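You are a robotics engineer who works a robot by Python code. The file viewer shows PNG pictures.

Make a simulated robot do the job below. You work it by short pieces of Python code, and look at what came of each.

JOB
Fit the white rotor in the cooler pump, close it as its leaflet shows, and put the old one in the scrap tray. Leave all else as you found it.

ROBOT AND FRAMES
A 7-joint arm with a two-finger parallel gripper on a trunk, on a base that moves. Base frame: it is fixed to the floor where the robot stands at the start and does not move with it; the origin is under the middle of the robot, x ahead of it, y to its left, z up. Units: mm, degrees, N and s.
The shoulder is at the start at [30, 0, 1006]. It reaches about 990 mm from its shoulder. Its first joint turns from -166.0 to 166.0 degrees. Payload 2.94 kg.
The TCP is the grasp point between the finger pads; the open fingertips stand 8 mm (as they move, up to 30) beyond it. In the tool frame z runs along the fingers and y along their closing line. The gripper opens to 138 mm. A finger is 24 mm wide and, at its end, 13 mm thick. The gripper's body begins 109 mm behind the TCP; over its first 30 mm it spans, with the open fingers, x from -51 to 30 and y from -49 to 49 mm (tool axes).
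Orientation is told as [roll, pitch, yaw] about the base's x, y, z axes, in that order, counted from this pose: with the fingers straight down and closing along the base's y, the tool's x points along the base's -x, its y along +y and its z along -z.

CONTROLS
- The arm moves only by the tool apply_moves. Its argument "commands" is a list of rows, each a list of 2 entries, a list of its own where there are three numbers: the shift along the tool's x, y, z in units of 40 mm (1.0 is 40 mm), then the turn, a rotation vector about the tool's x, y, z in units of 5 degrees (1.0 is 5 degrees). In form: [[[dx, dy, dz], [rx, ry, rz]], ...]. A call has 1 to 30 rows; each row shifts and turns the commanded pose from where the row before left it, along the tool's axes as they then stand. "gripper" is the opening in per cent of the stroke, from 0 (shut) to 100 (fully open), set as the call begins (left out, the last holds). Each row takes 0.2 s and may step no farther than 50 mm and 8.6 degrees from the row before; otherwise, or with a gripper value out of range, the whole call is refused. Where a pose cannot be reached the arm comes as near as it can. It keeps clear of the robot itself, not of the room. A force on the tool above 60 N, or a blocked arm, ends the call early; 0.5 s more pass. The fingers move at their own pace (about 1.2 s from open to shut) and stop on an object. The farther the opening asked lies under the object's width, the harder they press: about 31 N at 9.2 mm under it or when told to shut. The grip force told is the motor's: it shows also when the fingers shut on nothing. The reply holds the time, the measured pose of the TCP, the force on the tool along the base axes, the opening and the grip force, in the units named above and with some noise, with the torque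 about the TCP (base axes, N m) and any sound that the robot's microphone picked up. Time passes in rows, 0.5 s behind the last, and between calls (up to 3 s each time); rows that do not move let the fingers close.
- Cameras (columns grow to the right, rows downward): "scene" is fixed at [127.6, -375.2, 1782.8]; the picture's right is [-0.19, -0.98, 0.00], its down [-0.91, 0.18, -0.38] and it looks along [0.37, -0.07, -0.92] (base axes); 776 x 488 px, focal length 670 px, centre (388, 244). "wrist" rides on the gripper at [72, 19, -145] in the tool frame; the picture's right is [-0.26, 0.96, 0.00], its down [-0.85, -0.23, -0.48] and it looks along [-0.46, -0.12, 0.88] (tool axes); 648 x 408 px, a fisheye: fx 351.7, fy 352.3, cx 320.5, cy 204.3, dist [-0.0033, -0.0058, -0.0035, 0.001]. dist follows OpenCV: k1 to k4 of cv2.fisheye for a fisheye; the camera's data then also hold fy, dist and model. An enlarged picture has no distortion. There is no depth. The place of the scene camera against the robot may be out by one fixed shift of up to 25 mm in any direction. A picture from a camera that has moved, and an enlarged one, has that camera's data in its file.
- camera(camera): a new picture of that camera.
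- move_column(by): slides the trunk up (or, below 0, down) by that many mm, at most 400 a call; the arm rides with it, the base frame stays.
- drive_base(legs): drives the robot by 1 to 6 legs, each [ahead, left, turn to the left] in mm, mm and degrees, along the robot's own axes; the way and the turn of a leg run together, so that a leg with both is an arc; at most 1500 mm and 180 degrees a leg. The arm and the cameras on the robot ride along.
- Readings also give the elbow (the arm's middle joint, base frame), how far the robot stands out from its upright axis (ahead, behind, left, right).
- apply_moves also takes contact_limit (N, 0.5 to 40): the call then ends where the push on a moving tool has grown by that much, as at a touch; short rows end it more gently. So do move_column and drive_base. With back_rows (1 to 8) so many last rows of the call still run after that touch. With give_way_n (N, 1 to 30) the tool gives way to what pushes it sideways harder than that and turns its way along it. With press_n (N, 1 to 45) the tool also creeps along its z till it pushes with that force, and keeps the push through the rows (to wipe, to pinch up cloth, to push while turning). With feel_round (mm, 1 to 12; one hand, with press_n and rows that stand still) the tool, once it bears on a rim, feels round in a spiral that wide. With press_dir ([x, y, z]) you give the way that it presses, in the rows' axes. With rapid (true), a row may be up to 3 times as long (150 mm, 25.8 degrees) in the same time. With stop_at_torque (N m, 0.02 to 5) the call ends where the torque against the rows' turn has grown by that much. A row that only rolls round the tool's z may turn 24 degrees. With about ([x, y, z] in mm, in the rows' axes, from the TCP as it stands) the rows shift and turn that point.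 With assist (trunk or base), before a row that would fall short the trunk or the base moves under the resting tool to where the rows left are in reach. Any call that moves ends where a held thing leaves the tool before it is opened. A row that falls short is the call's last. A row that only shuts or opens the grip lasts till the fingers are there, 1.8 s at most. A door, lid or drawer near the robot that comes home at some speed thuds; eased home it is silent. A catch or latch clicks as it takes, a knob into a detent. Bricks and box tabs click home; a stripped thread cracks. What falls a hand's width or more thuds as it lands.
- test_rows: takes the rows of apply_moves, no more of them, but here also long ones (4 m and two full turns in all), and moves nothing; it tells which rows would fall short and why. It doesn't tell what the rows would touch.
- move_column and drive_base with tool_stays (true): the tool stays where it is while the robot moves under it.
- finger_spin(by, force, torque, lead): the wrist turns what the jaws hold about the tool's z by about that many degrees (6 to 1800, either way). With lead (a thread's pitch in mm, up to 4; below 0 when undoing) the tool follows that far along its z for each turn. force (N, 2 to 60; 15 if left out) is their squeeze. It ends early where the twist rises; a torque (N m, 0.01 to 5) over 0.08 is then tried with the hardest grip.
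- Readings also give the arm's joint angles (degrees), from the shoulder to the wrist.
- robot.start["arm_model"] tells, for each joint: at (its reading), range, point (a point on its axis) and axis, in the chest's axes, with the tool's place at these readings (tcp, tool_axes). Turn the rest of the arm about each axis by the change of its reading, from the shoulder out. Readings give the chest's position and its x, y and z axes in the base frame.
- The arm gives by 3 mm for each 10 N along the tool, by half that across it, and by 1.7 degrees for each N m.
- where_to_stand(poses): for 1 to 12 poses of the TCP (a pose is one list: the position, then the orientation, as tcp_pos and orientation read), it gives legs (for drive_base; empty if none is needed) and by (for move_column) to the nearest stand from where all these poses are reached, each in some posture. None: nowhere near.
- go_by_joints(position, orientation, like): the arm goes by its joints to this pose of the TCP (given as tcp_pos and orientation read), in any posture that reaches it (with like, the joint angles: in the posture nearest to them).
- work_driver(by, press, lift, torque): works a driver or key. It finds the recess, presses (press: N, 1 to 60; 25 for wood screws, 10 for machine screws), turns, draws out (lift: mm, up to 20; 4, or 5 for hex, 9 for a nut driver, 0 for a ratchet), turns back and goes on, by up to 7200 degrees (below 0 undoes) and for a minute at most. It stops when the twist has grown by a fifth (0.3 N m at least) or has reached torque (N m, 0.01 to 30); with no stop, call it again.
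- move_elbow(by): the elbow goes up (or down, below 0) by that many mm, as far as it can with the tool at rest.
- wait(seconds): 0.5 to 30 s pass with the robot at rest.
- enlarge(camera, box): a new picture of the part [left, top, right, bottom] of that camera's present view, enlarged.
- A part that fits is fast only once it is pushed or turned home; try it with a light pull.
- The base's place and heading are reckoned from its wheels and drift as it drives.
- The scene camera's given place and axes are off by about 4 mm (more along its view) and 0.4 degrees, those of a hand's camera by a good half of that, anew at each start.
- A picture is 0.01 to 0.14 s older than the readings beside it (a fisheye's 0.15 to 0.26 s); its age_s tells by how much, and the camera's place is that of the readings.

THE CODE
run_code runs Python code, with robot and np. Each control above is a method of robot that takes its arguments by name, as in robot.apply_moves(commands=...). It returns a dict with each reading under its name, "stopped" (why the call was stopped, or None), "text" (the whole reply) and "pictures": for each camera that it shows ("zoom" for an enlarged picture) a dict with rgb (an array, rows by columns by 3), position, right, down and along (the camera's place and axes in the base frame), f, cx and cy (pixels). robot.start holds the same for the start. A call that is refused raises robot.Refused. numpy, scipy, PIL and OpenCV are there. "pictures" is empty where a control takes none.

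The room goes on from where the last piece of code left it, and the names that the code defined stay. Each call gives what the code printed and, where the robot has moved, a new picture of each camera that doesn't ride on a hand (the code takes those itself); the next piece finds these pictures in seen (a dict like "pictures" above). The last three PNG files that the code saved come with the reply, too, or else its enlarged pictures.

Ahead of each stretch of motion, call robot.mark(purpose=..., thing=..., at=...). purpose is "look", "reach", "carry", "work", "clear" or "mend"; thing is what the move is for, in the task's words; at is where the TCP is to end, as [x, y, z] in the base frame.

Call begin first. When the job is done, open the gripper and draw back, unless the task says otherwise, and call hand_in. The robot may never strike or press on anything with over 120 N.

Request:
begin()

```text
The code runs in /workdir/runs/start0.
time_s: 0.0
tcp_pos: [2.8, -353.4, 999.0]
orientation: [0.1, 0.0, -0.1]
ft_force: [-0.3, -0.2, 0.0]
ft_torque: [0.0, -0.03, -0.01]
grip_width: 137.9
gripper_force: 0.0
joint angles: [78.3, -2.9, -15.4, 114.2, -0.8, 68.6, -93.5]
elbow: [23.1, -15.6, 1368.0]
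trunk travel left (down, up): [-226.0, 228.0]
robot x, y, heading: [4.1, 0.9, 0.0]
stands out: [283.0, 283.0, 283.0, 447.0]
chest position: [-0.3, 0.3, 1006.2]
chest axes: [[1.0, 0.0, 0.0], [0.0, 1.0, 0.0], [0.0, 0.0, 1.0]]
at 0 s; pictures: scene
```

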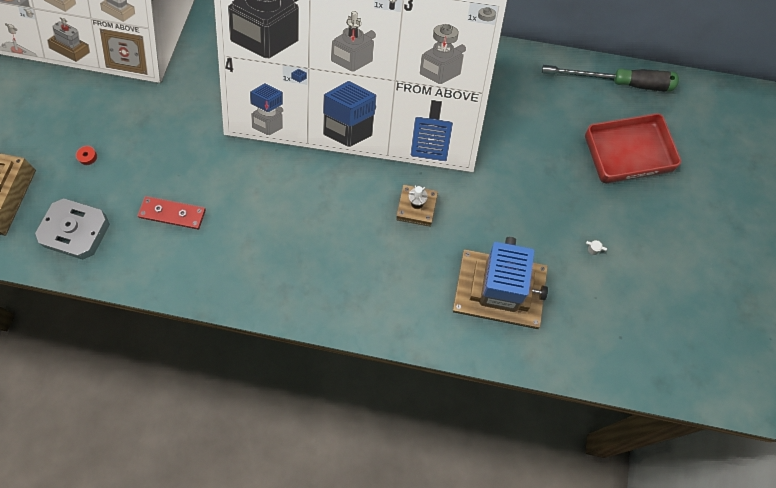

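```python
from PIL import Image
print(robot.start.keys())
print(robot.start['arm_model'])
print({k:(v if k!='rgb' else v.shape) for k,v in robot.start['pictures']['scene'].items()})
def save(p,n): Image.fromarray(p['rgb']).save(n)
r=robot.enlarge(camera='scene',box=[210,0,510,180]); save(r['pictures']['zoom'],'a.png')
print({k:(v if k!='rgb' else v.shape) for k,v in r['pictures']['zoom'].items()})
r=robot.enlarge(camera='scene',box=[440,220,620,340]); save(r['pictures']['zoom'],'b.png')
r=robot.camera(camera='wrist'); save(r['pictures']['wrist'],'c.png')
print({k:(v if k!='rgb' else v.shape) for k,v in r['pictures']['wrist'].items()})
```

```text
dict_keys(['stopped', 'text', 'time_s', 'tcp_pos', 'orientation', 'ft_force', 'ft_torque', 'grip_width', 'gripper_force', 'joint angles', 'elbow', 'trunk travel left (down, up)', 'robot x, y, heading', 'stands out', 'chest position', 'chest axes', 'pictures', 'arm_model'])
{'at': [78.35, -2.93, -15.44, 114.21, -0.83, 68.61, -93.45], 'range': [[-164.0, 164.0], [-84.0, 118.0], [-147.0, 147.0], [2.0, 147.0], [-164.0, 164.0], [-115.0, 115.0], [-172.0, 172.0]], 'point': [[30.0, 0.0, -140.0], [30.0, 0.0, 0.0], [28.9, 5.4, 107.9], [24.0, -16.1, 361.2], [16.5, -132.6, 352.2], [3.1, -353.8, 265.4], [3.1, -353.8, 195.4]], 'axis': [[0.0, 0.0, -1.0], [0.9794, 0.202, 0.0], [-0.0103, 0.05, 0.9987], [0.9978, -0.0656, 0.0136], [-0.0562, -0.9294, -0.3646], [0.9982, -0.0603, 0.0], [0.0, 0.0, -1.0]], 'slides': [False, False, False, False, False, False, False], 'tcp': [3.1, -353.8, -6.6], 'tool_axes': [[-1.0, 0.0001, 0.0], [0.0001, 1.0, 0.0], [0.0, 0.0, -1.0]]}
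{'position': array([ 127.6, -375.2, 1782.8]), 'right': array([-0.1921, -0.9814,  0.    ]), 'down': array([-0.9072,  0.1776, -0.3814]), 'along': array([ 0.3743, -0.0733, -0.9244]), 'f': 670.4, 'cx': 388.0, 'cy': 244.0, 'age_s': 0.029, 'rgb': (488, 776, 3)}
{'position': array([ 127.6, -375.2, 1782.8]), 'right': array([-0.1921, -0.9814,  0.    ]), 'down': array([-0.9072,  0.1776, -0.3814]), 'along': array([ 0.3743, -0.0733, -0.9244]), 'f': 1734.1, 'cx': 460.4, 'cy': 631.1, 'age_s': 0.029, 'rgb': (488, 776, 3)}
{'position': array([ -68.2, -334.1, 1145.4]), 'right': array([ 2.629e-01,  9.648e-01, -5.000e-04]), 'down': array([ 0.8485, -0.2309,  0.4761]), 'along': array([ 0.4593, -0.1256, -0.8794]), 'f': 351.7, 'cx': 320.5, 'cy': 204.3, 'fy': 352.3, 'dist': array([-0.0033, -0.0058, -0.0035,  0.001 ]), 'model': 'fisheye', 'age_s': 0.167, 'rgb': (408, 648, 3)}
at 0 s; pictures: a.png, b.png, c.png
```

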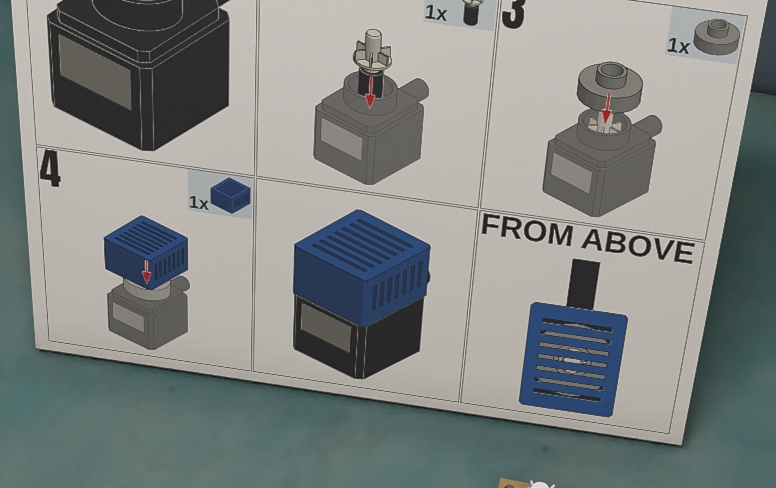

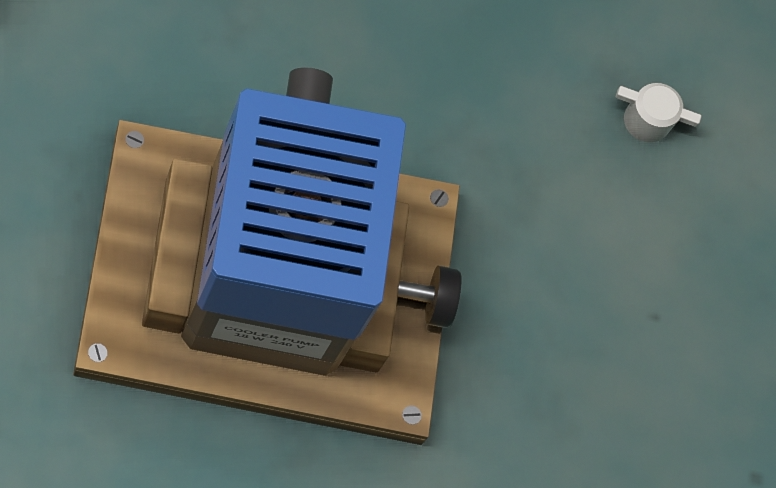

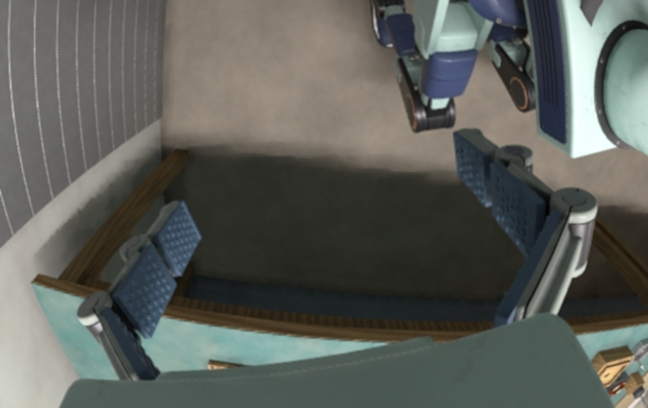

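```python
r=robot.enlarge(camera='scene',box=[370,170,470,235]); save(r['pictures']['zoom'],'a.png')
r=robot.enlarge(camera='scene',box=[530,50,720,190]); save(r['pictures']['zoom'],'b.png')
r=robot.enlarge(camera='scene',box=[320,0,500,100]); save(r['pictures']['zoom'],'c.png')
```

```text
at 0 s; pictures: a.png, b.png, c.png
```

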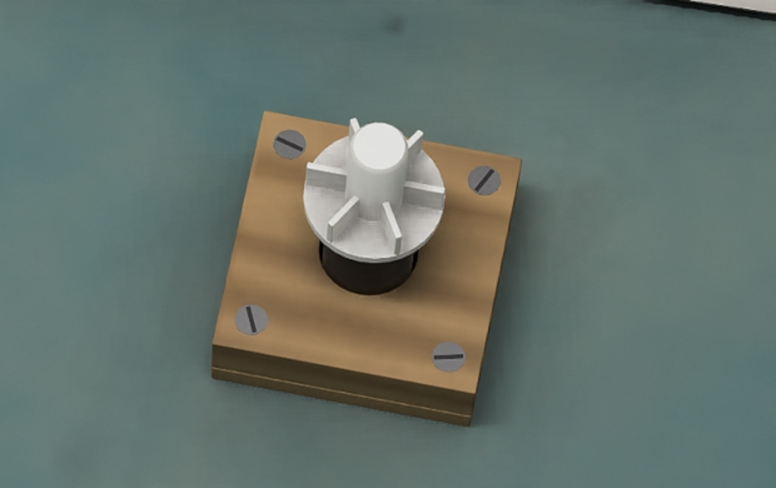

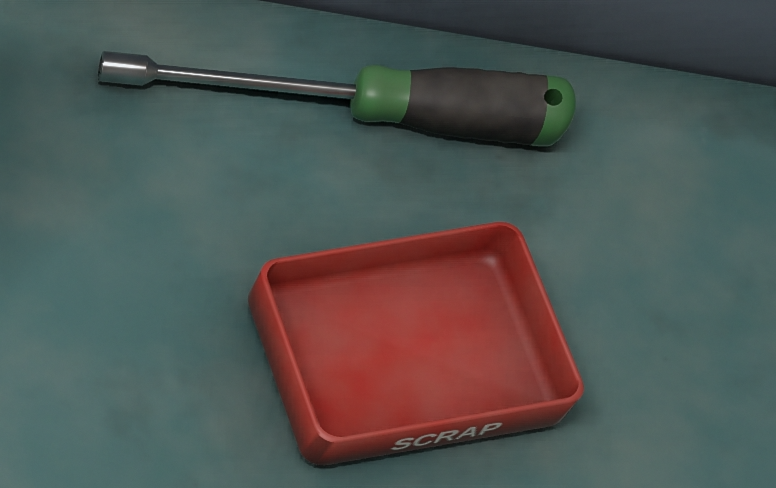

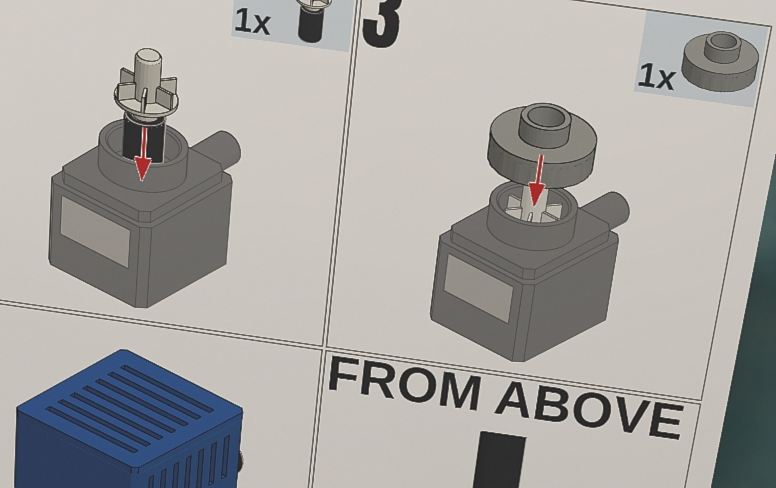

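```python
import cv2
from scipy.spatial.transform import Rotation as Rot
np.set_printoptions(precision=2,suppress=True)
def ray(p,u,v):
    if p.get('model')=='fisheye':
        K=np.array([[p['f'],0,p['cx']],[0,p['fy'],p['cy']],[0,0,1.]])
        xy=cv2.fisheye.undistortPoints(np.array([[[u,v]]],float),K,np.array(p['dist'],float))[0,0]
    else: xy=[(u-p['cx'])/p['f'],(v-p['cy'])/p.get('fy',p['f'])]
    d=np.array(p['along'])+xy[0]*np.array(p['right'])+xy[1]*np.array(p['down'])
    return np.array(p['position'],float),d/np.linalg.norm(d)
def onz(p,u,v,z):
    o,d=ray(p,u,v); return o+d*(z-o[2])/d[2]
def proj(p,X):
    X=np.array(X,float)-p['position']; c=np.array([X@p['right'],X@p['down'],X@p['along']])
    if p.get('model')=='fisheye':
        K=np.array([[p['f'],0,p['cx']],[0,p['fy'],p['cy']],[0,0,1.]])
        return cv2.fisheye.distortPoints((c[:2]/c[2]).reshape(1,1,2),K,np.array(p['dist'],float))[0,0]
    return np.array([p['cx']+p['f']*c[0]/c[2],p['cy']+p.get('fy',p['f'])*c[1]/c[2]])
def tri(*obs):
    A=np.zeros((3,3));b=np.zeros(3);R=[ray(*o) for o in obs]
    for o,d in R:
        M=np.eye(3)-np.outer(d,d);A+=M;b+=M@o
    X=np.linalg.solve(A,b)
    return X,[round(float(np.linalg.norm(np.cross(X-o,d))),1) for o,d in R]
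S0=robot.start['pictures']['scene']
W0=robot.camera(camera='wrist')['pictures']['wrist']
Z=robot.enlarge(camera='wrist',box=[150,300,330,408])['pictures']['zoom']; save(Z,'a.png')
Z2=robot.enlarge(camera='wrist',box=[500,300,648,408])['pictures']['zoom']; save(Z2,'b.png')
Z3=robot.enlarge(camera='scene',box=[0,0,240,300])['pictures']['zoom']; save(Z3,'c.png')
for z in (700,750,800,850,900):
    print(z,onz(S0,0,281,z),onz(S0,776,437,z),onz(W0,35,283,z),onz(W0,300,338,z),onz(W0,640,325,z))
```

```text
700 [626.26 202.59 700.  ] [ 129.64 -993.1   700.  ] [  190.39 -1089.68   700.  ] [ 437.38 -513.19  700.  ] [835.07 447.16 700.  ]
750 [603.24 175.91 750.  ] [ 129.55 -964.57  750.  ] [  161.36 -1004.86   750.  ] [ 380.62 -493.08  750.  ] [733.67 359.46 750.  ]
800 [580.21 149.23 800.  ] [ 129.45 -936.03  800.  ] [ 132.33 -920.04  800.  ] [ 323.87 -472.98  800.  ] [632.27 271.75 800.  ]
850 [557.18 122.55 850.  ] [ 129.36 -907.5   850.  ] [ 103.3  -835.22  850.  ] [ 267.11 -452.87  850.  ] [530.87 184.05 850.  ]
900 [534.16  95.87 900.  ] [ 129.26 -878.97  900.  ] [  74.27 -750.4   900.  ] [ 210.36 -432.77  900.  ] [429.47  96.35 900.  ]
at 0 s; pictures: a.png, b.png, c.png
```

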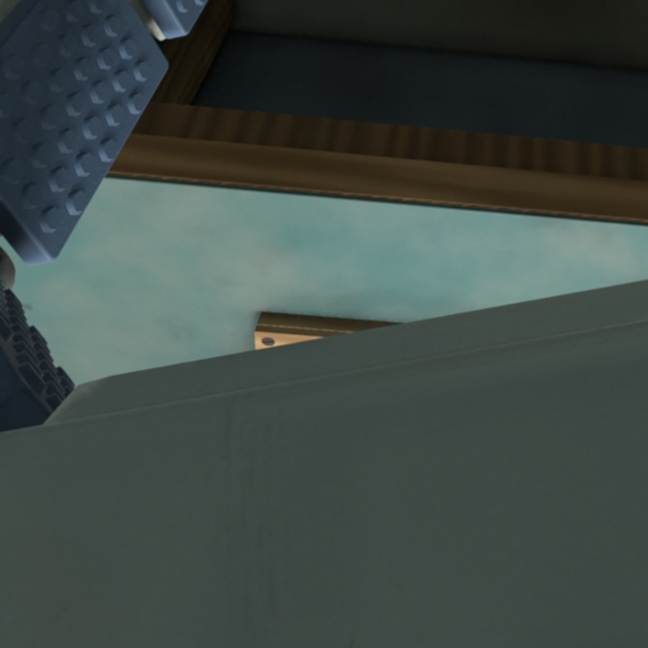

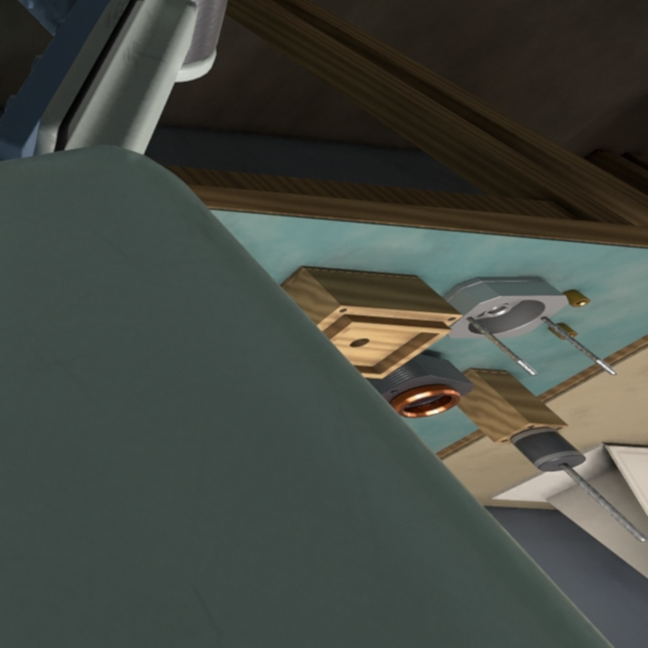

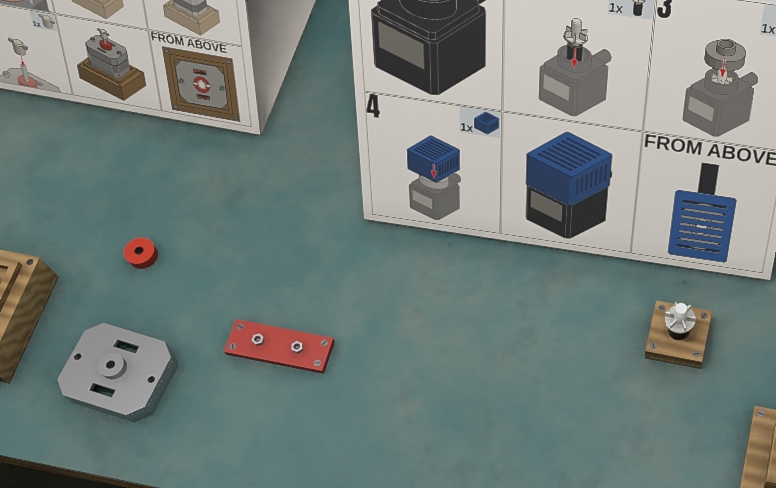

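```python
P=robot.enlarge(camera='scene',box=[440,220,620,340])['pictures']['zoom']
Rz=robot.enlarge(camera='scene',box=[370,170,470,235])['pictures']['zoom']
print(tri((P,411,414),(Z,268,341)))
for n,uv in dict(a=(135,139),b=(439,198),c=(411,414),d=(97,352)).items(): print('screw',n,onz(P,*uv,815))
for z in (870,890,910):
  print(z,[onz(P,*uv,z) for uv in [(240,88),(406,117),(381,306),(212,274)]])
for uv in [(290,144),(484,180),(448,356),(251,319)]: print('rs',onz(Rz,*uv,822))
print('rotor top',[onz(Rz,379,146,z) for z in (850,870,890)])
print('tray',[onz(S0,*uv,825) for uv in [(589,124),(664,114),(681,163),(606,178)]])
print('wing',onz(S0,596,247,810))
print('leaflet',onz(S0,224,135,800),onz(S0,474,171,800))
Q=robot.enlarge(camera='scene',box=[465,228,555,318])['pictures']['zoom'];save(Q,'a.png')
Q=robot.enlarge(camera='scene',box=[215,0,335,75])['pictures']['zoom'];save(Q,'b.png')
Q=robot.enlarge(camera='scene',box=[310,75,480,170])['pictures']['zoom'];save(Q,'c.png')
```

```text
(array([ 356.4 , -641.31,  812.66]), [3.6, 3.6])
screw a [ 478.91 -570.2   815.  ]
screw b [ 433.48 -677.38  815.  ]
screw c [ 354.1  -643.82  815.  ]
screw d [ 399.25 -536.36  815.  ]
870 [array([ 470.97, -601.2 ,  870.  ]), array([ 448.45, -657.19,  870.  ]), array([ 381.04, -628.97,  870.  ]), array([ 403.93, -573.66,  870.  ])]
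890 [array([ 463.45, -596.25,  890.  ]), array([ 441.42, -651.01,  890.  ]), array([ 375.48, -623.41,  890.  ]), array([ 397.87, -569.31,  890.  ])]
910 [array([ 455.92, -591.3 ,  910.  ]), array([ 434.39, -644.83,  910.  ]), array([ 369.93, -617.85,  910.  ]), array([ 391.82, -564.96,  910.  ])]
rs [ 604.19 -499.5   822.  ]
rs [ 587.84 -538.32  822.  ]
rs [ 549.02 -521.95  822.  ]
rs [ 565.36 -483.07  822.  ]
rotor top [array([ 586.3, -513.9,  850. ]), array([ 576.47, -510.93,  870.  ]), array([ 566.63, -507.95,  890.  ])]
tray [array([ 663.59, -821.96,  825.  ]), array([ 658.21, -951.58,  825.  ]), array([ 563.75, -946.27,  825.  ]), array([ 560.84, -817.91,  825.  ])]
wing [ 453.9 -771.2  810. ]
leaflet [ 775.81 -218.04  800.  ] [ 626.8  -618.47  800.  ]
at 0 s; pictures: a.png, b.png, c.png
```

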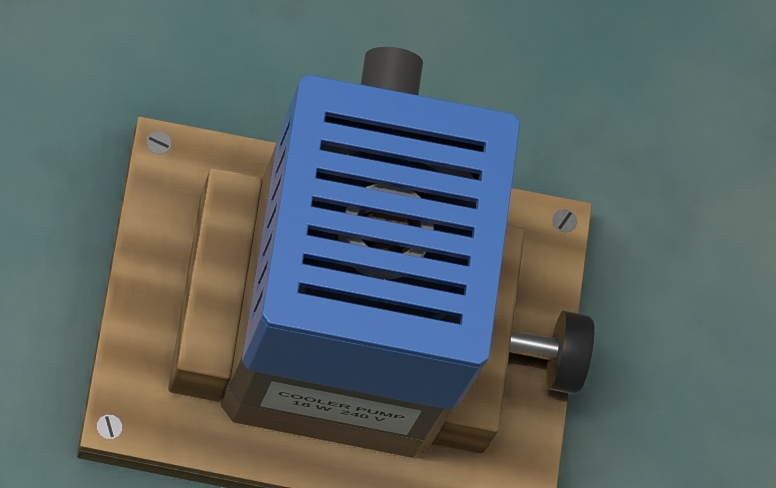

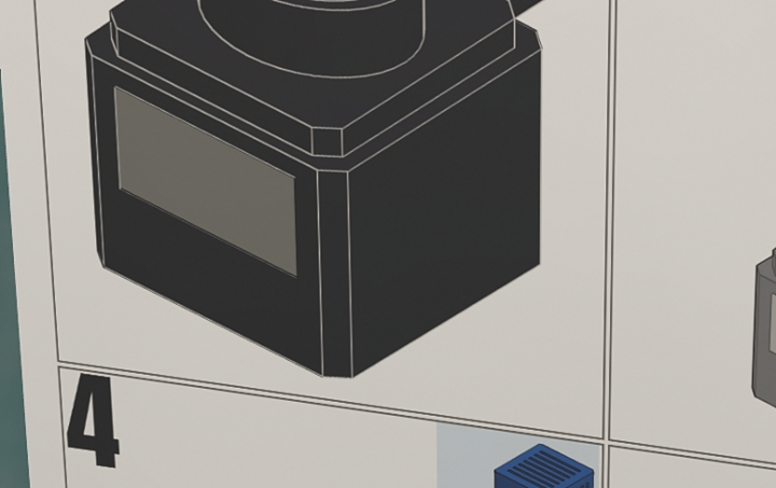

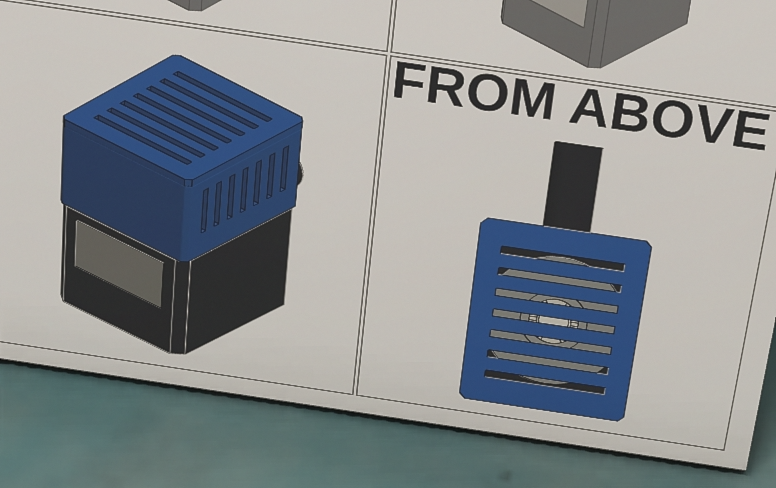

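```python
th=np.radians(-22.7); N=np.array([np.cos(th),np.sin(th),0]); T=np.array([-np.sin(th),np.cos(th),0]); U=np.array([0,0,1.])
def nt(X): return np.array([np.dot(X,N),np.dot(X,T),X[2]])
def B(n,t,z): return n*N+t*T+z*U
for uv in [(166,5),(163,60),(162,120),(163,155),(183,151)]: print(uv,nt(onz(W0,*uv,0)))
print('scene leg',nt(onz(S0,590,455,0)),nt(onz(S0,628,470,0)),nt(onz(S0,5,328,0)))
print('edge',nt(onz(S0,0,281,800)),nt(onz(S0,776,437,800)))
poses=[list(B(615,-399,870))+[0,0,-22.7],list(B(615,-399,1000))+[0,0,-22.7],list(B(728,-250,860))+[0,0,-22.7],list(B(728,-250,980))+[0,0,-22.7],list(B(895,-580,860))+[0,0,-22.7],list(B(895,-580,940))+[0,0,-22.7]]
print(robot.where_to_stand(poses=[[float(x) for x in p] for p in poses])['text'])
Q=robot.enlarge(camera='wrist',box=[330,0,648,220])['pictures']['zoom'];save(Q,'a.png')
Q=robot.enlarge(camera='wrist',box=[0,0,300,408])['pictures']['zoom'];save(Q,'b.png')
```

```text
(166, 5) [   8.41 -855.84    0.  ]
(163, 60) [ 200.16 -855.7     0.  ]
(162, 120) [ 416.43 -858.73    0.  ]
(163, 155) [ 551.37 -859.88    0.  ]
(183, 151) [ 528.37 -777.29    0.  ]
scene leg [ 517.4  -769.61    0.  ] [ 500.37 -866.84    0.  ] [528.44 827.37   0.  ]
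edge [477.68 361.57 800.  ] [ 480.65 -813.57  800.  ]
legs: [[75.0, -600.0, 0.0]]
by: 100.0
at 0 s; pictures: scene, a.png, b.png
```

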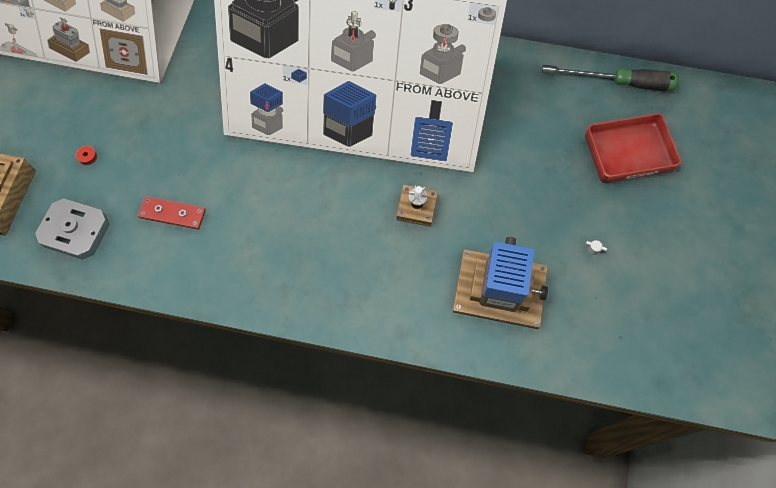

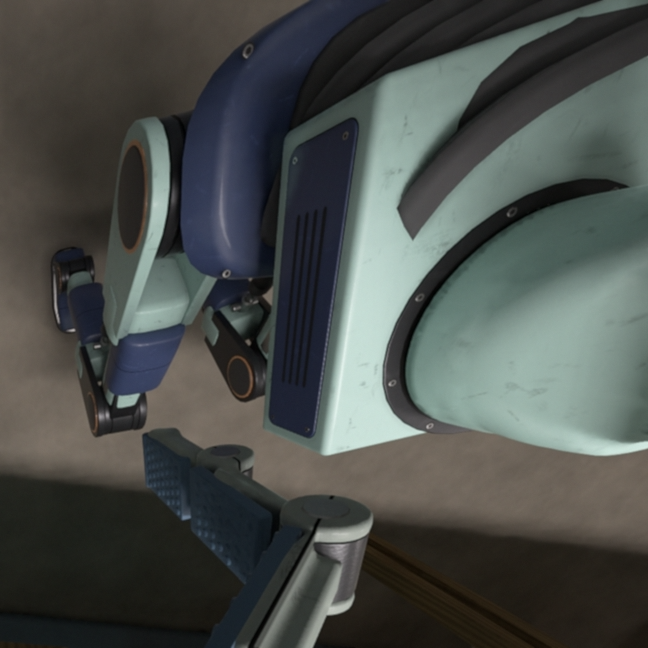

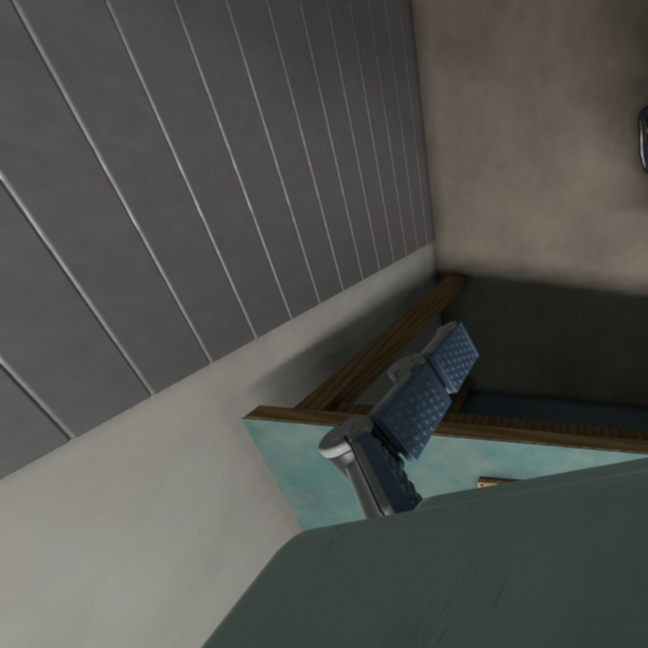

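```python
from scipy.spatial.transform import Slerp
R0=np.diag([-1.,1,-1]); YAW=-22.7
def Rof(o): return Rot.from_euler('xyz',o,degrees=True).as_matrix()@R0
last=robot.camera(camera='wrist')
print(last.keys())
last=dict(robot.start)
def show(r):
    print('t',r['time_s'],'stop',r['stopped'],'tcp',r['tcp_pos'],'nt',nt(np.array(r['tcp_pos'])),'ori',r['orientation'],'F',r['ft_force'],'M',r['ft_torque'],'w',r['grip_width'],'gf',r['gripper_force'])
    for l in r['text'].split('\n'):
        if not any(l.startswith(k) for k in ('time_s','tcp_pos','orientation','ft_','grip','joint angles','elbow','trunk travel','robot x','stands out','chest')): print('   >',l)
def mkrows(p0,Ra,ps,Rs):
    rows=[]
    for p,R in zip(ps,Rs):
        rows.append([[float(x) for x in Ra.T@(p-p0)/40],[float(x) for x in np.degrees(Rot.from_matrix(Ra.T@R).as_rotvec())/5]]); p0,Ra=p,R
    return rows
def plan(way,ori=None,step=40,rstep=7,blend=30,rspan=(0,1),start=None,nmin=2):
    s=start or last
    p0=np.array(s['tcp_pos'],float); Ra=Rof(s['orientation']); Rb=Ra if ori is None else Rof(ori)
    pts=[p0]+[np.array(w,float) for w in way]; dense=[p0]
    for i in range(1,len(pts)-1):
        a,b,c=pts[i-1:i+2]; la,lc=np.linalg.norm(a-b),np.linalg.norm(c-b); d=min(blend,la/2,lc/2)
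        A=b+(a-b)/la*d; C=b+(c-b)/lc*d
        dense+=[(1-u)**2*A+2*u*(1-u)*b+u*u*C for u in np.linspace(0,1,10)]
    dense.append(pts[-1]); dense=np.array(dense)
    L=np.r_[0,np.cumsum(np.linalg.norm(np.diff(dense,axis=0),axis=1))]
    ang=np.degrees(Rot.from_matrix(Ra.T@Rb).magnitude())
    n=int(max(nmin,np.ceil(1.3*L[-1]/step),np.ceil(1.3*ang/rstep/(rspan[1]-rspan[0]))))
    u=np.arange(1,n+1)/n; u=0.45*u+0.55*(3*u*u-2*u**3)
    ps=np.array([np.interp(u*L[-1],L,dense[:,k]) for k in range(3)]).T
    Rs=Slerp([0,1],Rot.from_matrix([Ra,Rb]))(np.clip((u-rspan[0])/(rspan[1]-rspan[0]),0,1)).as_matrix()
    return mkrows(p0,Ra,ps,Rs)
def run(rows,**kw):
    global last
    last=robot.apply_moves(commands=rows,**kw); show(last); return last
def go(way,ori=None,step=40,rstep=7,blend=30,rspan=(0,1),**kw):
    return run(plan(way,ori,step,rstep,blend,rspan),**kw)
def mark(p,t,at): robot.mark(purpose=p,thing=t,at=[float(x) for x in at])
def wpic(n=None):
    p=robot.camera(camera='wrist')['pictures']['wrist']
    if n: save(p,n)
    return p
def zoom(cam,box,n=None):
    p=robot.enlarge(camera=cam,box=[int(round(x)) for x in box])['pictures']['zoom']
    if n: save(p,n)
    return p
dB=B(170,-490,0)-np.array([0,0,0])
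tgt=B(605,-399,1040)-dB
rows=plan([[260,-310,1025],tgt],[0,-40,YAW],blend=150)
print(len(rows),tgt,dB); print(robot.test_rows(commands=rows)['text'])
```

```text
dict_keys(['stopped', 'text', 'taken', 'pictures'])
18 [ 436.42  -83.92 1040.  ] [ -32.26 -517.65    0.  ]
every row is in reach
at 0 s; pictures: scene
```

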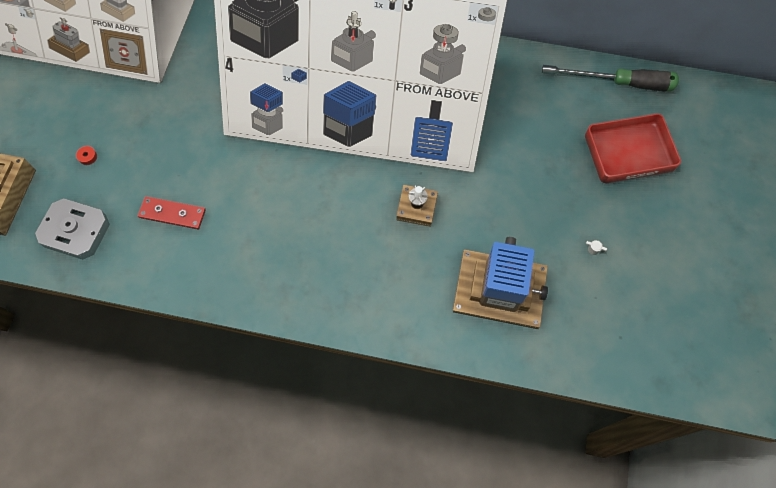

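```python
mark('reach','cooler pump',tgt)
run(rows)
print(last['joint angles'],last['stands out'],last['robot x, y, heading'])
W1=wpic('a.png')
```

```text
t 6.3 stop None tcp [435.5, -84.0, 1039.7] nt [ 434.18   90.57 1039.7 ] ori [-0.5, -39.9, -22.5] F [0.2, -0.9, -0.5] M [-0.02, -0.03, -0.02] w 137.9 gf 0.0
   > joints allow a turn about the tool's z of: [0.0, -250.0]
[-10.4, -20.0, -10.8, 133.1, -33.8, 33.1, 44.8] [481.0, 283.0, 283.0, 283.0] [4.1, 0.9, 0.0]
at 6 s; pictures: scene, a.png
```

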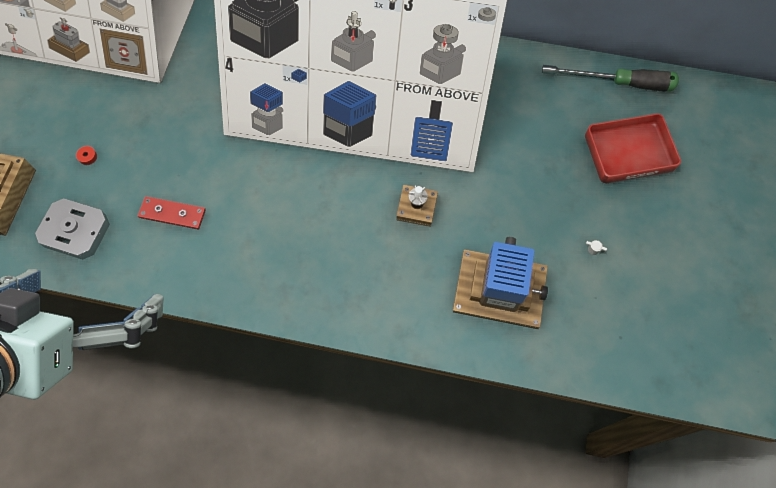

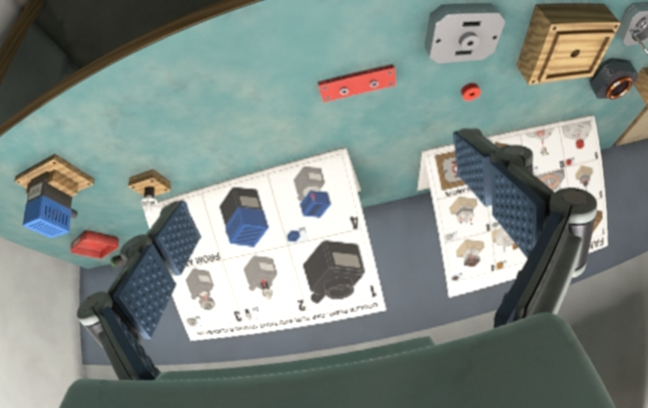

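```python
def saver(p,n): Image.fromarray(p['rgb'][::-1,::-1]).save(n)
L1=zoom('wrist',[175,190,395,360]); saver(L1,'a.png')
P1=zoom('wrist',[5,145,105,245],'b.png')
R1=zoom('wrist',[120,160,180,220],'c.png')
S1=seen['scene']; F1=zoom('scene',[100,270,190,350])
```

```text
at 6 s; pictures: a.png, b.png, c.png
```

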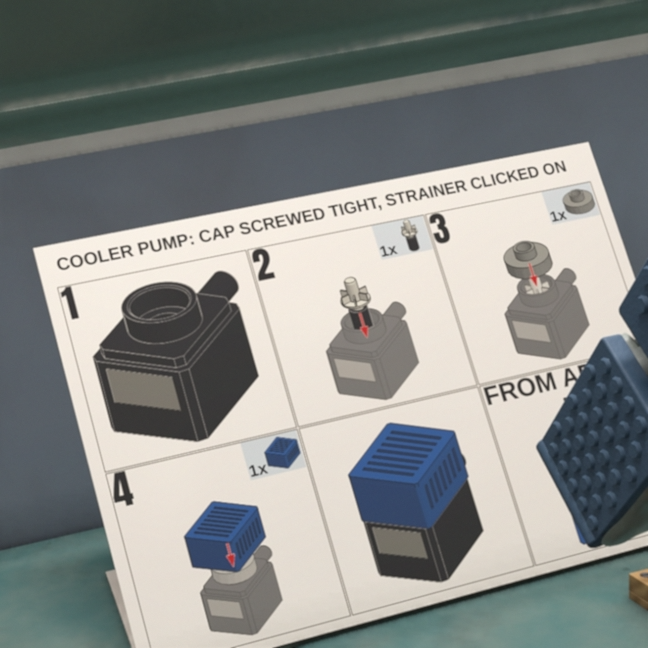

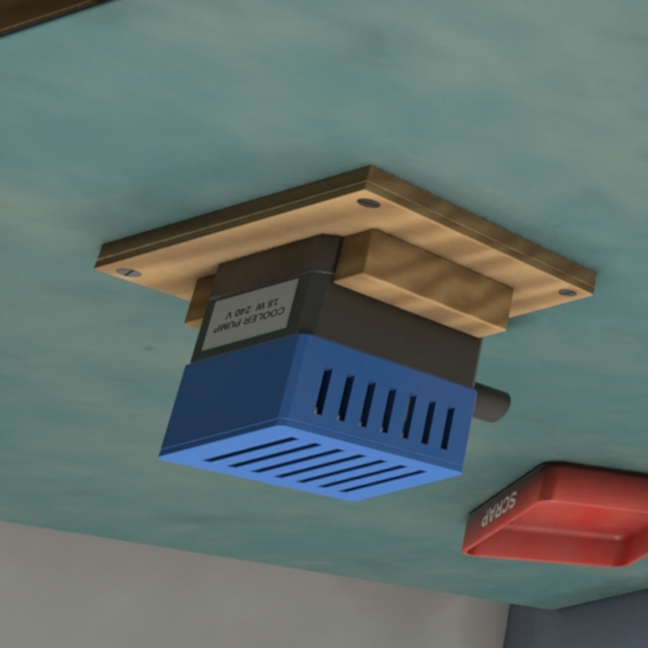

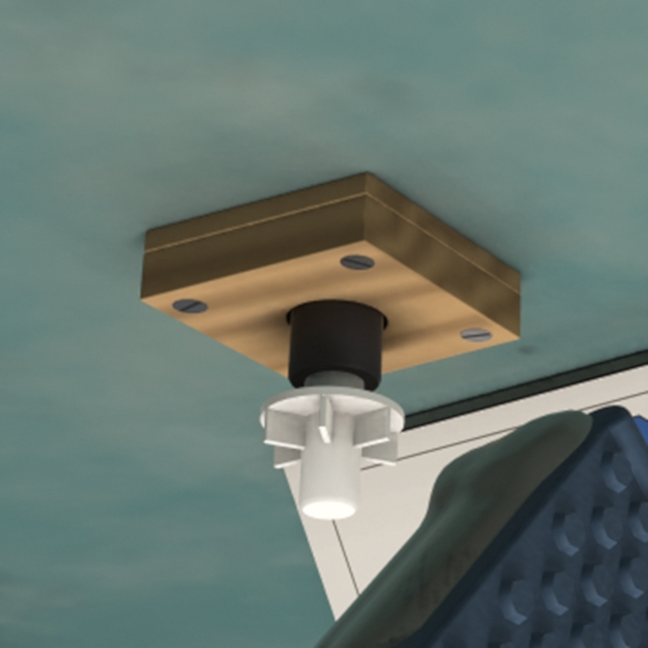

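```python
def T3(name,*obs):
    X,e=tri(*obs); print(name,nt(X),e); return X
T3('d',(P,97,352),(P1,368,203));T3('a',(P,135,139),(P1,568,292));T3('c',(P,411,414),(P1,128,272))
T3('topFL',(P,213,274),(P1,277,424));T3('topFR',(P,381,305),(P1,159,458));T3('topBL',(P,240,89),(P1,463,473));T3('topBR',(P,406,117),(P1,353,501))
T3('rotor top',(Rz,379,146),(R1,329,508));T3('rs FL',(Rz,251,319),(R1,357,262));T3('rs FR',(Rz,448,356),(R1,190,306));T3('rs BL',(Rz,290,144),(R1,476,335))
T3('stand foot',(Rz,212,378),(R1,368,173))
```

```text
d [ 579.51 -340.22  808.35] [2.1, 2.1]
a [ 666.82 -340.44  808.23] [2.3, 2.3]
c [ 579.29 -457.77  808.32] [2.0, 2.0]
topFL [ 587.43 -370.9   893.61] [2.0, 2.0]
topFR [ 588.57 -428.69  893.63] [2.6, 2.6]
topBL [ 657.25 -369.92  894.51] [2.1, 2.1]
topBR [ 658.46 -428.79  894.23] [1.9, 1.9]
rotor top [ 734.36 -247.3   862.8 ] [1.9, 1.9]
rs FL [ 712.84 -225.81  815.18] [1.9, 1.9]
rs FR [ 712.87 -268.31  815.2 ] [2.0, 2.0]
rs BL [ 755.19 -225.92  815.42] [1.9, 1.9]
stand foot [ 705.95 -218.85  797.36] [2.2, 2.2]
at 6 s; pictures: none, as the robot has not moved
```

```python
mark('reach','cooler pump',B(605,-399,1040))
last=robot.drive_base(legs=[[float(dB[0]),float(dB[1]),0.0]]); show(last)
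print(last['joint angles'],last['stands out'],last['robot x, y, heading'],last['chest position'])
W2=wpic('a.png')
```

```text
t 12.1 stop None tcp [403.7, -599.5, 1041.2] nt [ 603.78 -397.27 1041.2 ] ori [-0.2, -40.0, -22.6] F [0.6, -0.1, 0.3] M [-0.03, 0.01, -0.05] w 137.9 gf 0.1
[-16.0, -20.7, -15.3, 133.2, -36.9, 34.1, 47.4] [481.0, 283.0, 283.0, 283.0] [-32.9, -514.9, 0.0] [-32.3, -515.3, 1005.8]
at 12 s; pictures: scene, a.png
```

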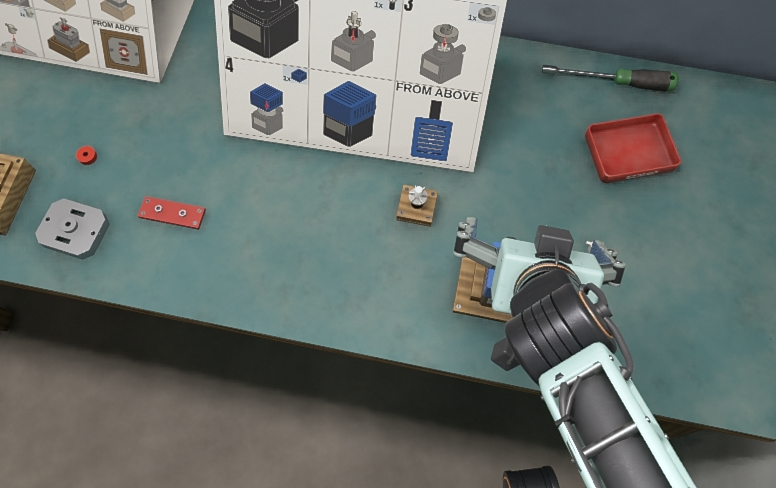

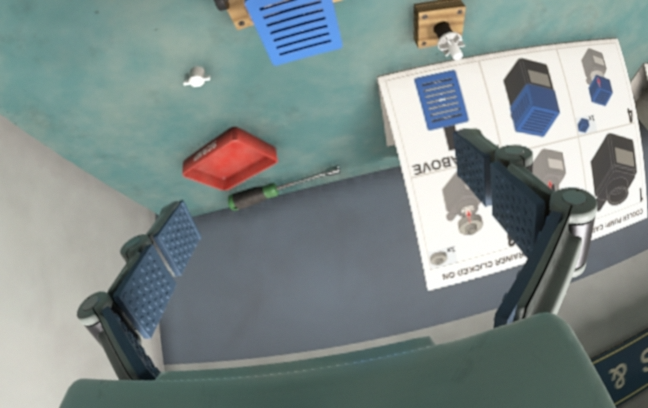

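```python
st2=dict(last)
P2=zoom('wrist',[220,0,360,80],'a.png')
R2=zoom('wrist',[405,0,475,66],'b.png')
Y2=zoom('wrist',[170,110,290,205],'c.png')
print(P2['position'],P2['along'],P2['f'],P2['cx'],P2['cy'])
```

```text
[ 274.  -522.7 1105.8] [ 0.8  -0.47 -0.38] 1401.4 468.8 1058.6
at 12 s; pictures: a.png, b.png, c.png
```

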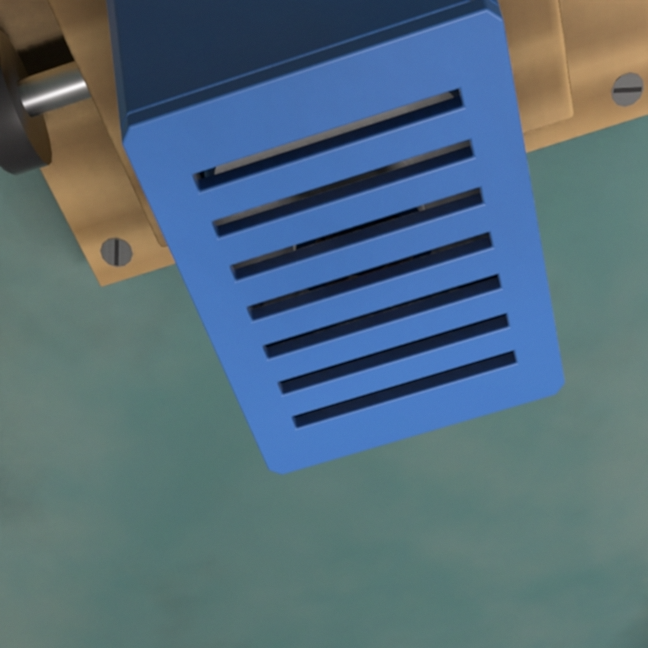

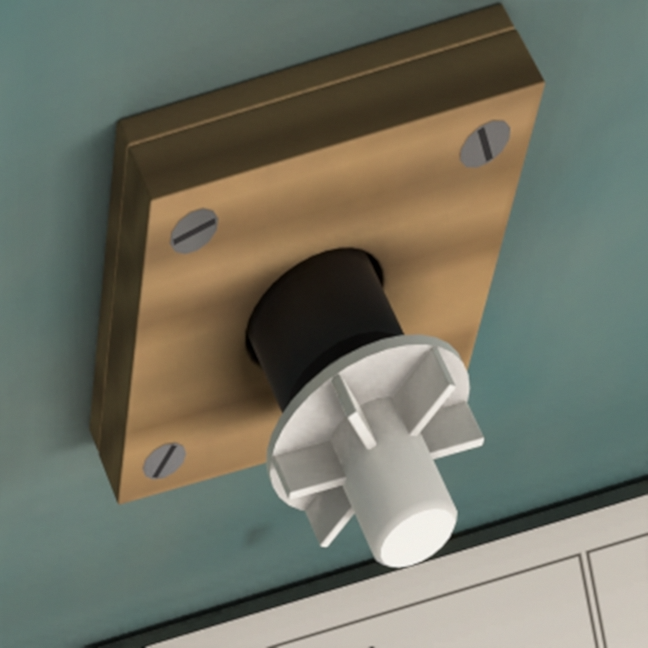

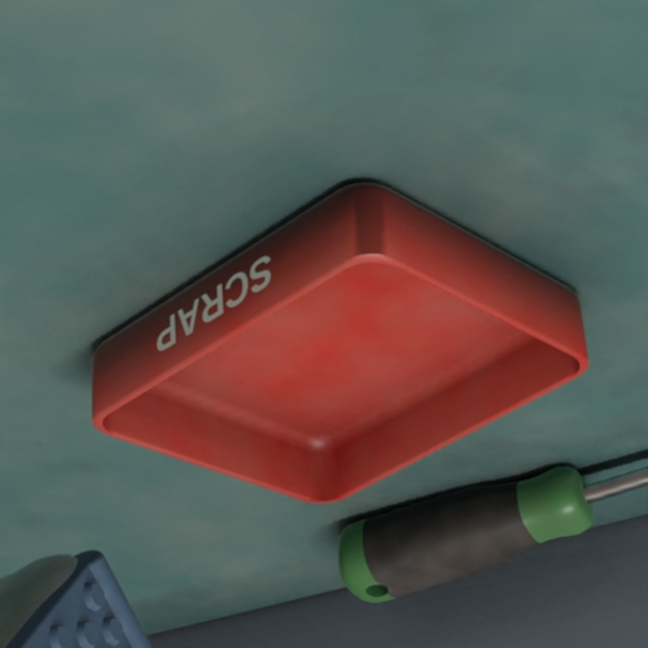

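```python
print([nt(onz(P2,*uv,894)) for uv in [(193,174),(459,89),(516,364),(296,428)]])
mark('reach','strainer',B(623,-399,950))
go([B(623,-399,950)],[0,0,YAW],gripper=62)
st3=dict(last); print(last['joint angles'])
W3=wpic('a.png')
c=proj(W3,B(623,-399,880)); print(c)
P3=zoom('wrist',[c[0]-110,c[1]-110,c[0]+110,c[1]+110],'b.png')
c=proj(W3,B(734,-247,830)); print(c)
R3=zoom('wrist',[c[0]-50,c[1]-50,c[0]+50,c[1]+50],'c.png')
```

```text
[array([ 596.56, -413.26,  894.  ]), array([ 596.88, -371.03,  894.  ]), array([ 648.4 , -371.27,  894.  ]), array([ 647.94, -413.63,  894.  ])]
t 14.1 stop None tcp [420.1, -607.2, 949.3] nt [ 621.88 -398.05  949.3 ] ori [0.1, 0.1, -22.6] F [-0.6, 0.6, 0.5] M [-0.01, -0.02, -0.03] w 85.8 gf 0.1
   > joints allow a turn about the tool's z of: [220.0, -180.0]
[-17.3, 13.8, -34.3, 105.7, 8.9, 63.3, 2.2]
[320.35 150.52]
[505.6  205.88]
at 14 s; pictures: scene, a.png, b.png, c.png
```

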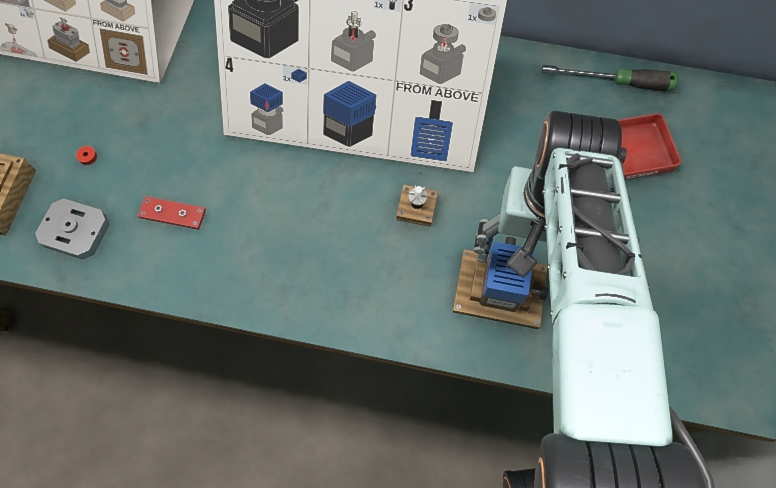

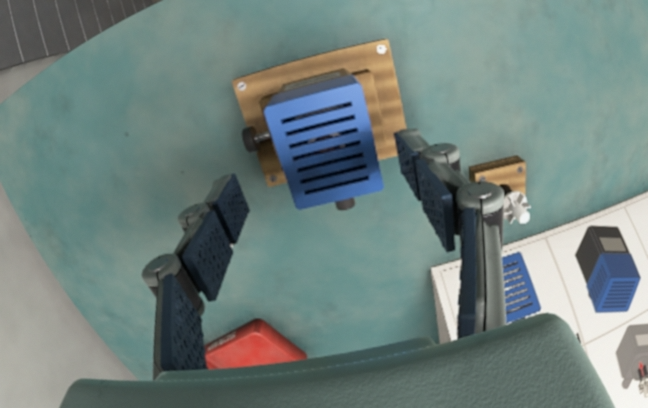

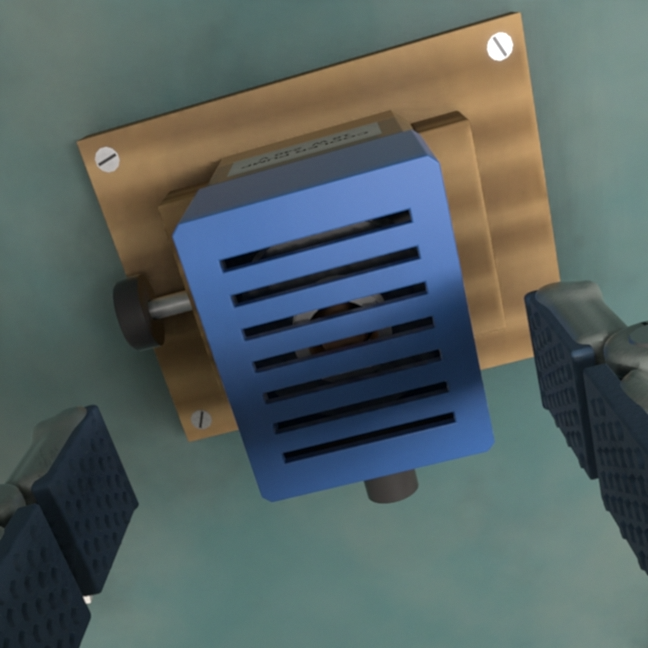

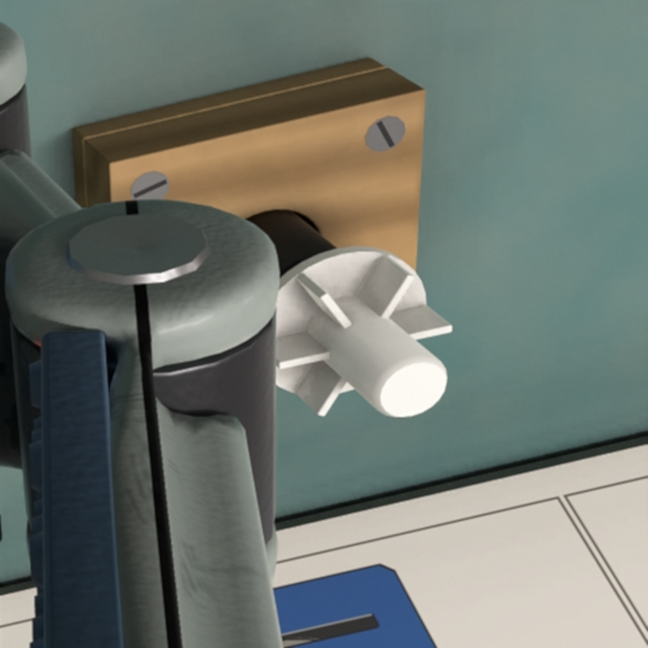

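```python
for a,b in zip([(193,174),(459,89),(516,364),(296,428)],[(220,260),(410,209),(455,423),(285,464)]):
    T3('slot',(P2,*a),(P3,*b)); print('   ',nt(onz(P3,*b,894)))
T3('a/b',(P2,116,252),(P3,201,419))
print([nt(onz(P3,*uv,808.3)) for uv in [(107,159),(499,46),(201,419)]],[nt(onz(P2,*uv,808.3)) for uv in [(116,252),(628,89)]])
T3('rotor',(R2,416,538),(R3,413,389)); print(nt(onz(R2,416,538,862.8)),nt(onz(R3,413,389,862.8)))
T3('rsFL',(R2,485,143),(R3,385,133))
def totool(p,st):
    R=Rof(st['orientation']); q=dict(p); q['position']=R.T@(p['position']-np.array(st['tcp_pos']))
    for k in('right','down','along'): q[k]=R.T@p[k]
    return q
q=totool(P3,st3); print(q['position'],q['along'])
def ony(q,u,v,y):
    o,d=ray(q,u,v); return o+d*(y-o[1])/d[1]
def onx(q,u,v,x):
    o,d=ray(q,u,v); return o+d*(x-o[0])/d[0]
for z in (15,20,25):
    print(z,[onz(q,*uv,z) for uv in [(97,405),(138,505),(527,293),(544,403)]])
FL3=zoom('wrist',[195,160,265,250],'a.png');FR3=zoom('wrist',[380,115,450,205],'b.png')
SZ3=zoom('scene',[450,205,560,330],'c.png')
```

```text
slot [ 592.3  -412.95  900.49] [0.8, 0.8]
    [ 593.76 -414.88  894.  ]
slot [ 592.46 -372.05  900.51] [0.9, 0.9]
    [ 593.86 -372.67  894.  ]
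slot [ 641.7  -372.39  901.25] [1.0, 1.0]
    [ 645.11 -373.09  894.  ]
slot [ 641.77 -413.14  900.87] [0.7, 0.7]
    [ 645.1  -415.06  894.  ]
a/b [ 657.93 -449.22  819.  ] [0.7, 0.7]
[array([ 575.55, -452.68,  808.3 ]), array([ 575.64, -335.79,  808.3 ]), array([ 662.21, -452.69,  808.3 ])] [array([ 665.38, -451.16,  808.3 ]), array([ 665.86, -333.65,  808.3 ])]
rotor [ 723.97 -246.89  870.67] [1.0, 1.0]
[ 733.74 -241.36  862.8 ] [ 729.57 -243.42  862.8 ]
rsFL [ 703.33 -226.43  824.27] [1.1, 1.1]
[  72.34   18.34 -144.64] [-0.46 -0.12  0.88]
15 [array([ 17.05, -40.53,  15.  ]), array([ -5.19, -40.71,  15.  ]), array([17.32, 40.7 , 15.  ]), array([-4.39, 40.42, 15.  ])]
20 [array([ 15.31, -42.38,  20.  ]), array([ -7.62, -42.56,  20.  ]), array([15.59, 41.4 , 20.  ]), array([-6.8 , 41.11, 20.  ])]
25 [array([ 13.58, -44.22,  25.  ]), array([-10.05, -44.41,  25.  ]), array([13.87, 42.1 , 25.  ]), array([-9.2, 41.8, 25. ])]
at 14 s; pictures: a.png, b.png, c.png
```

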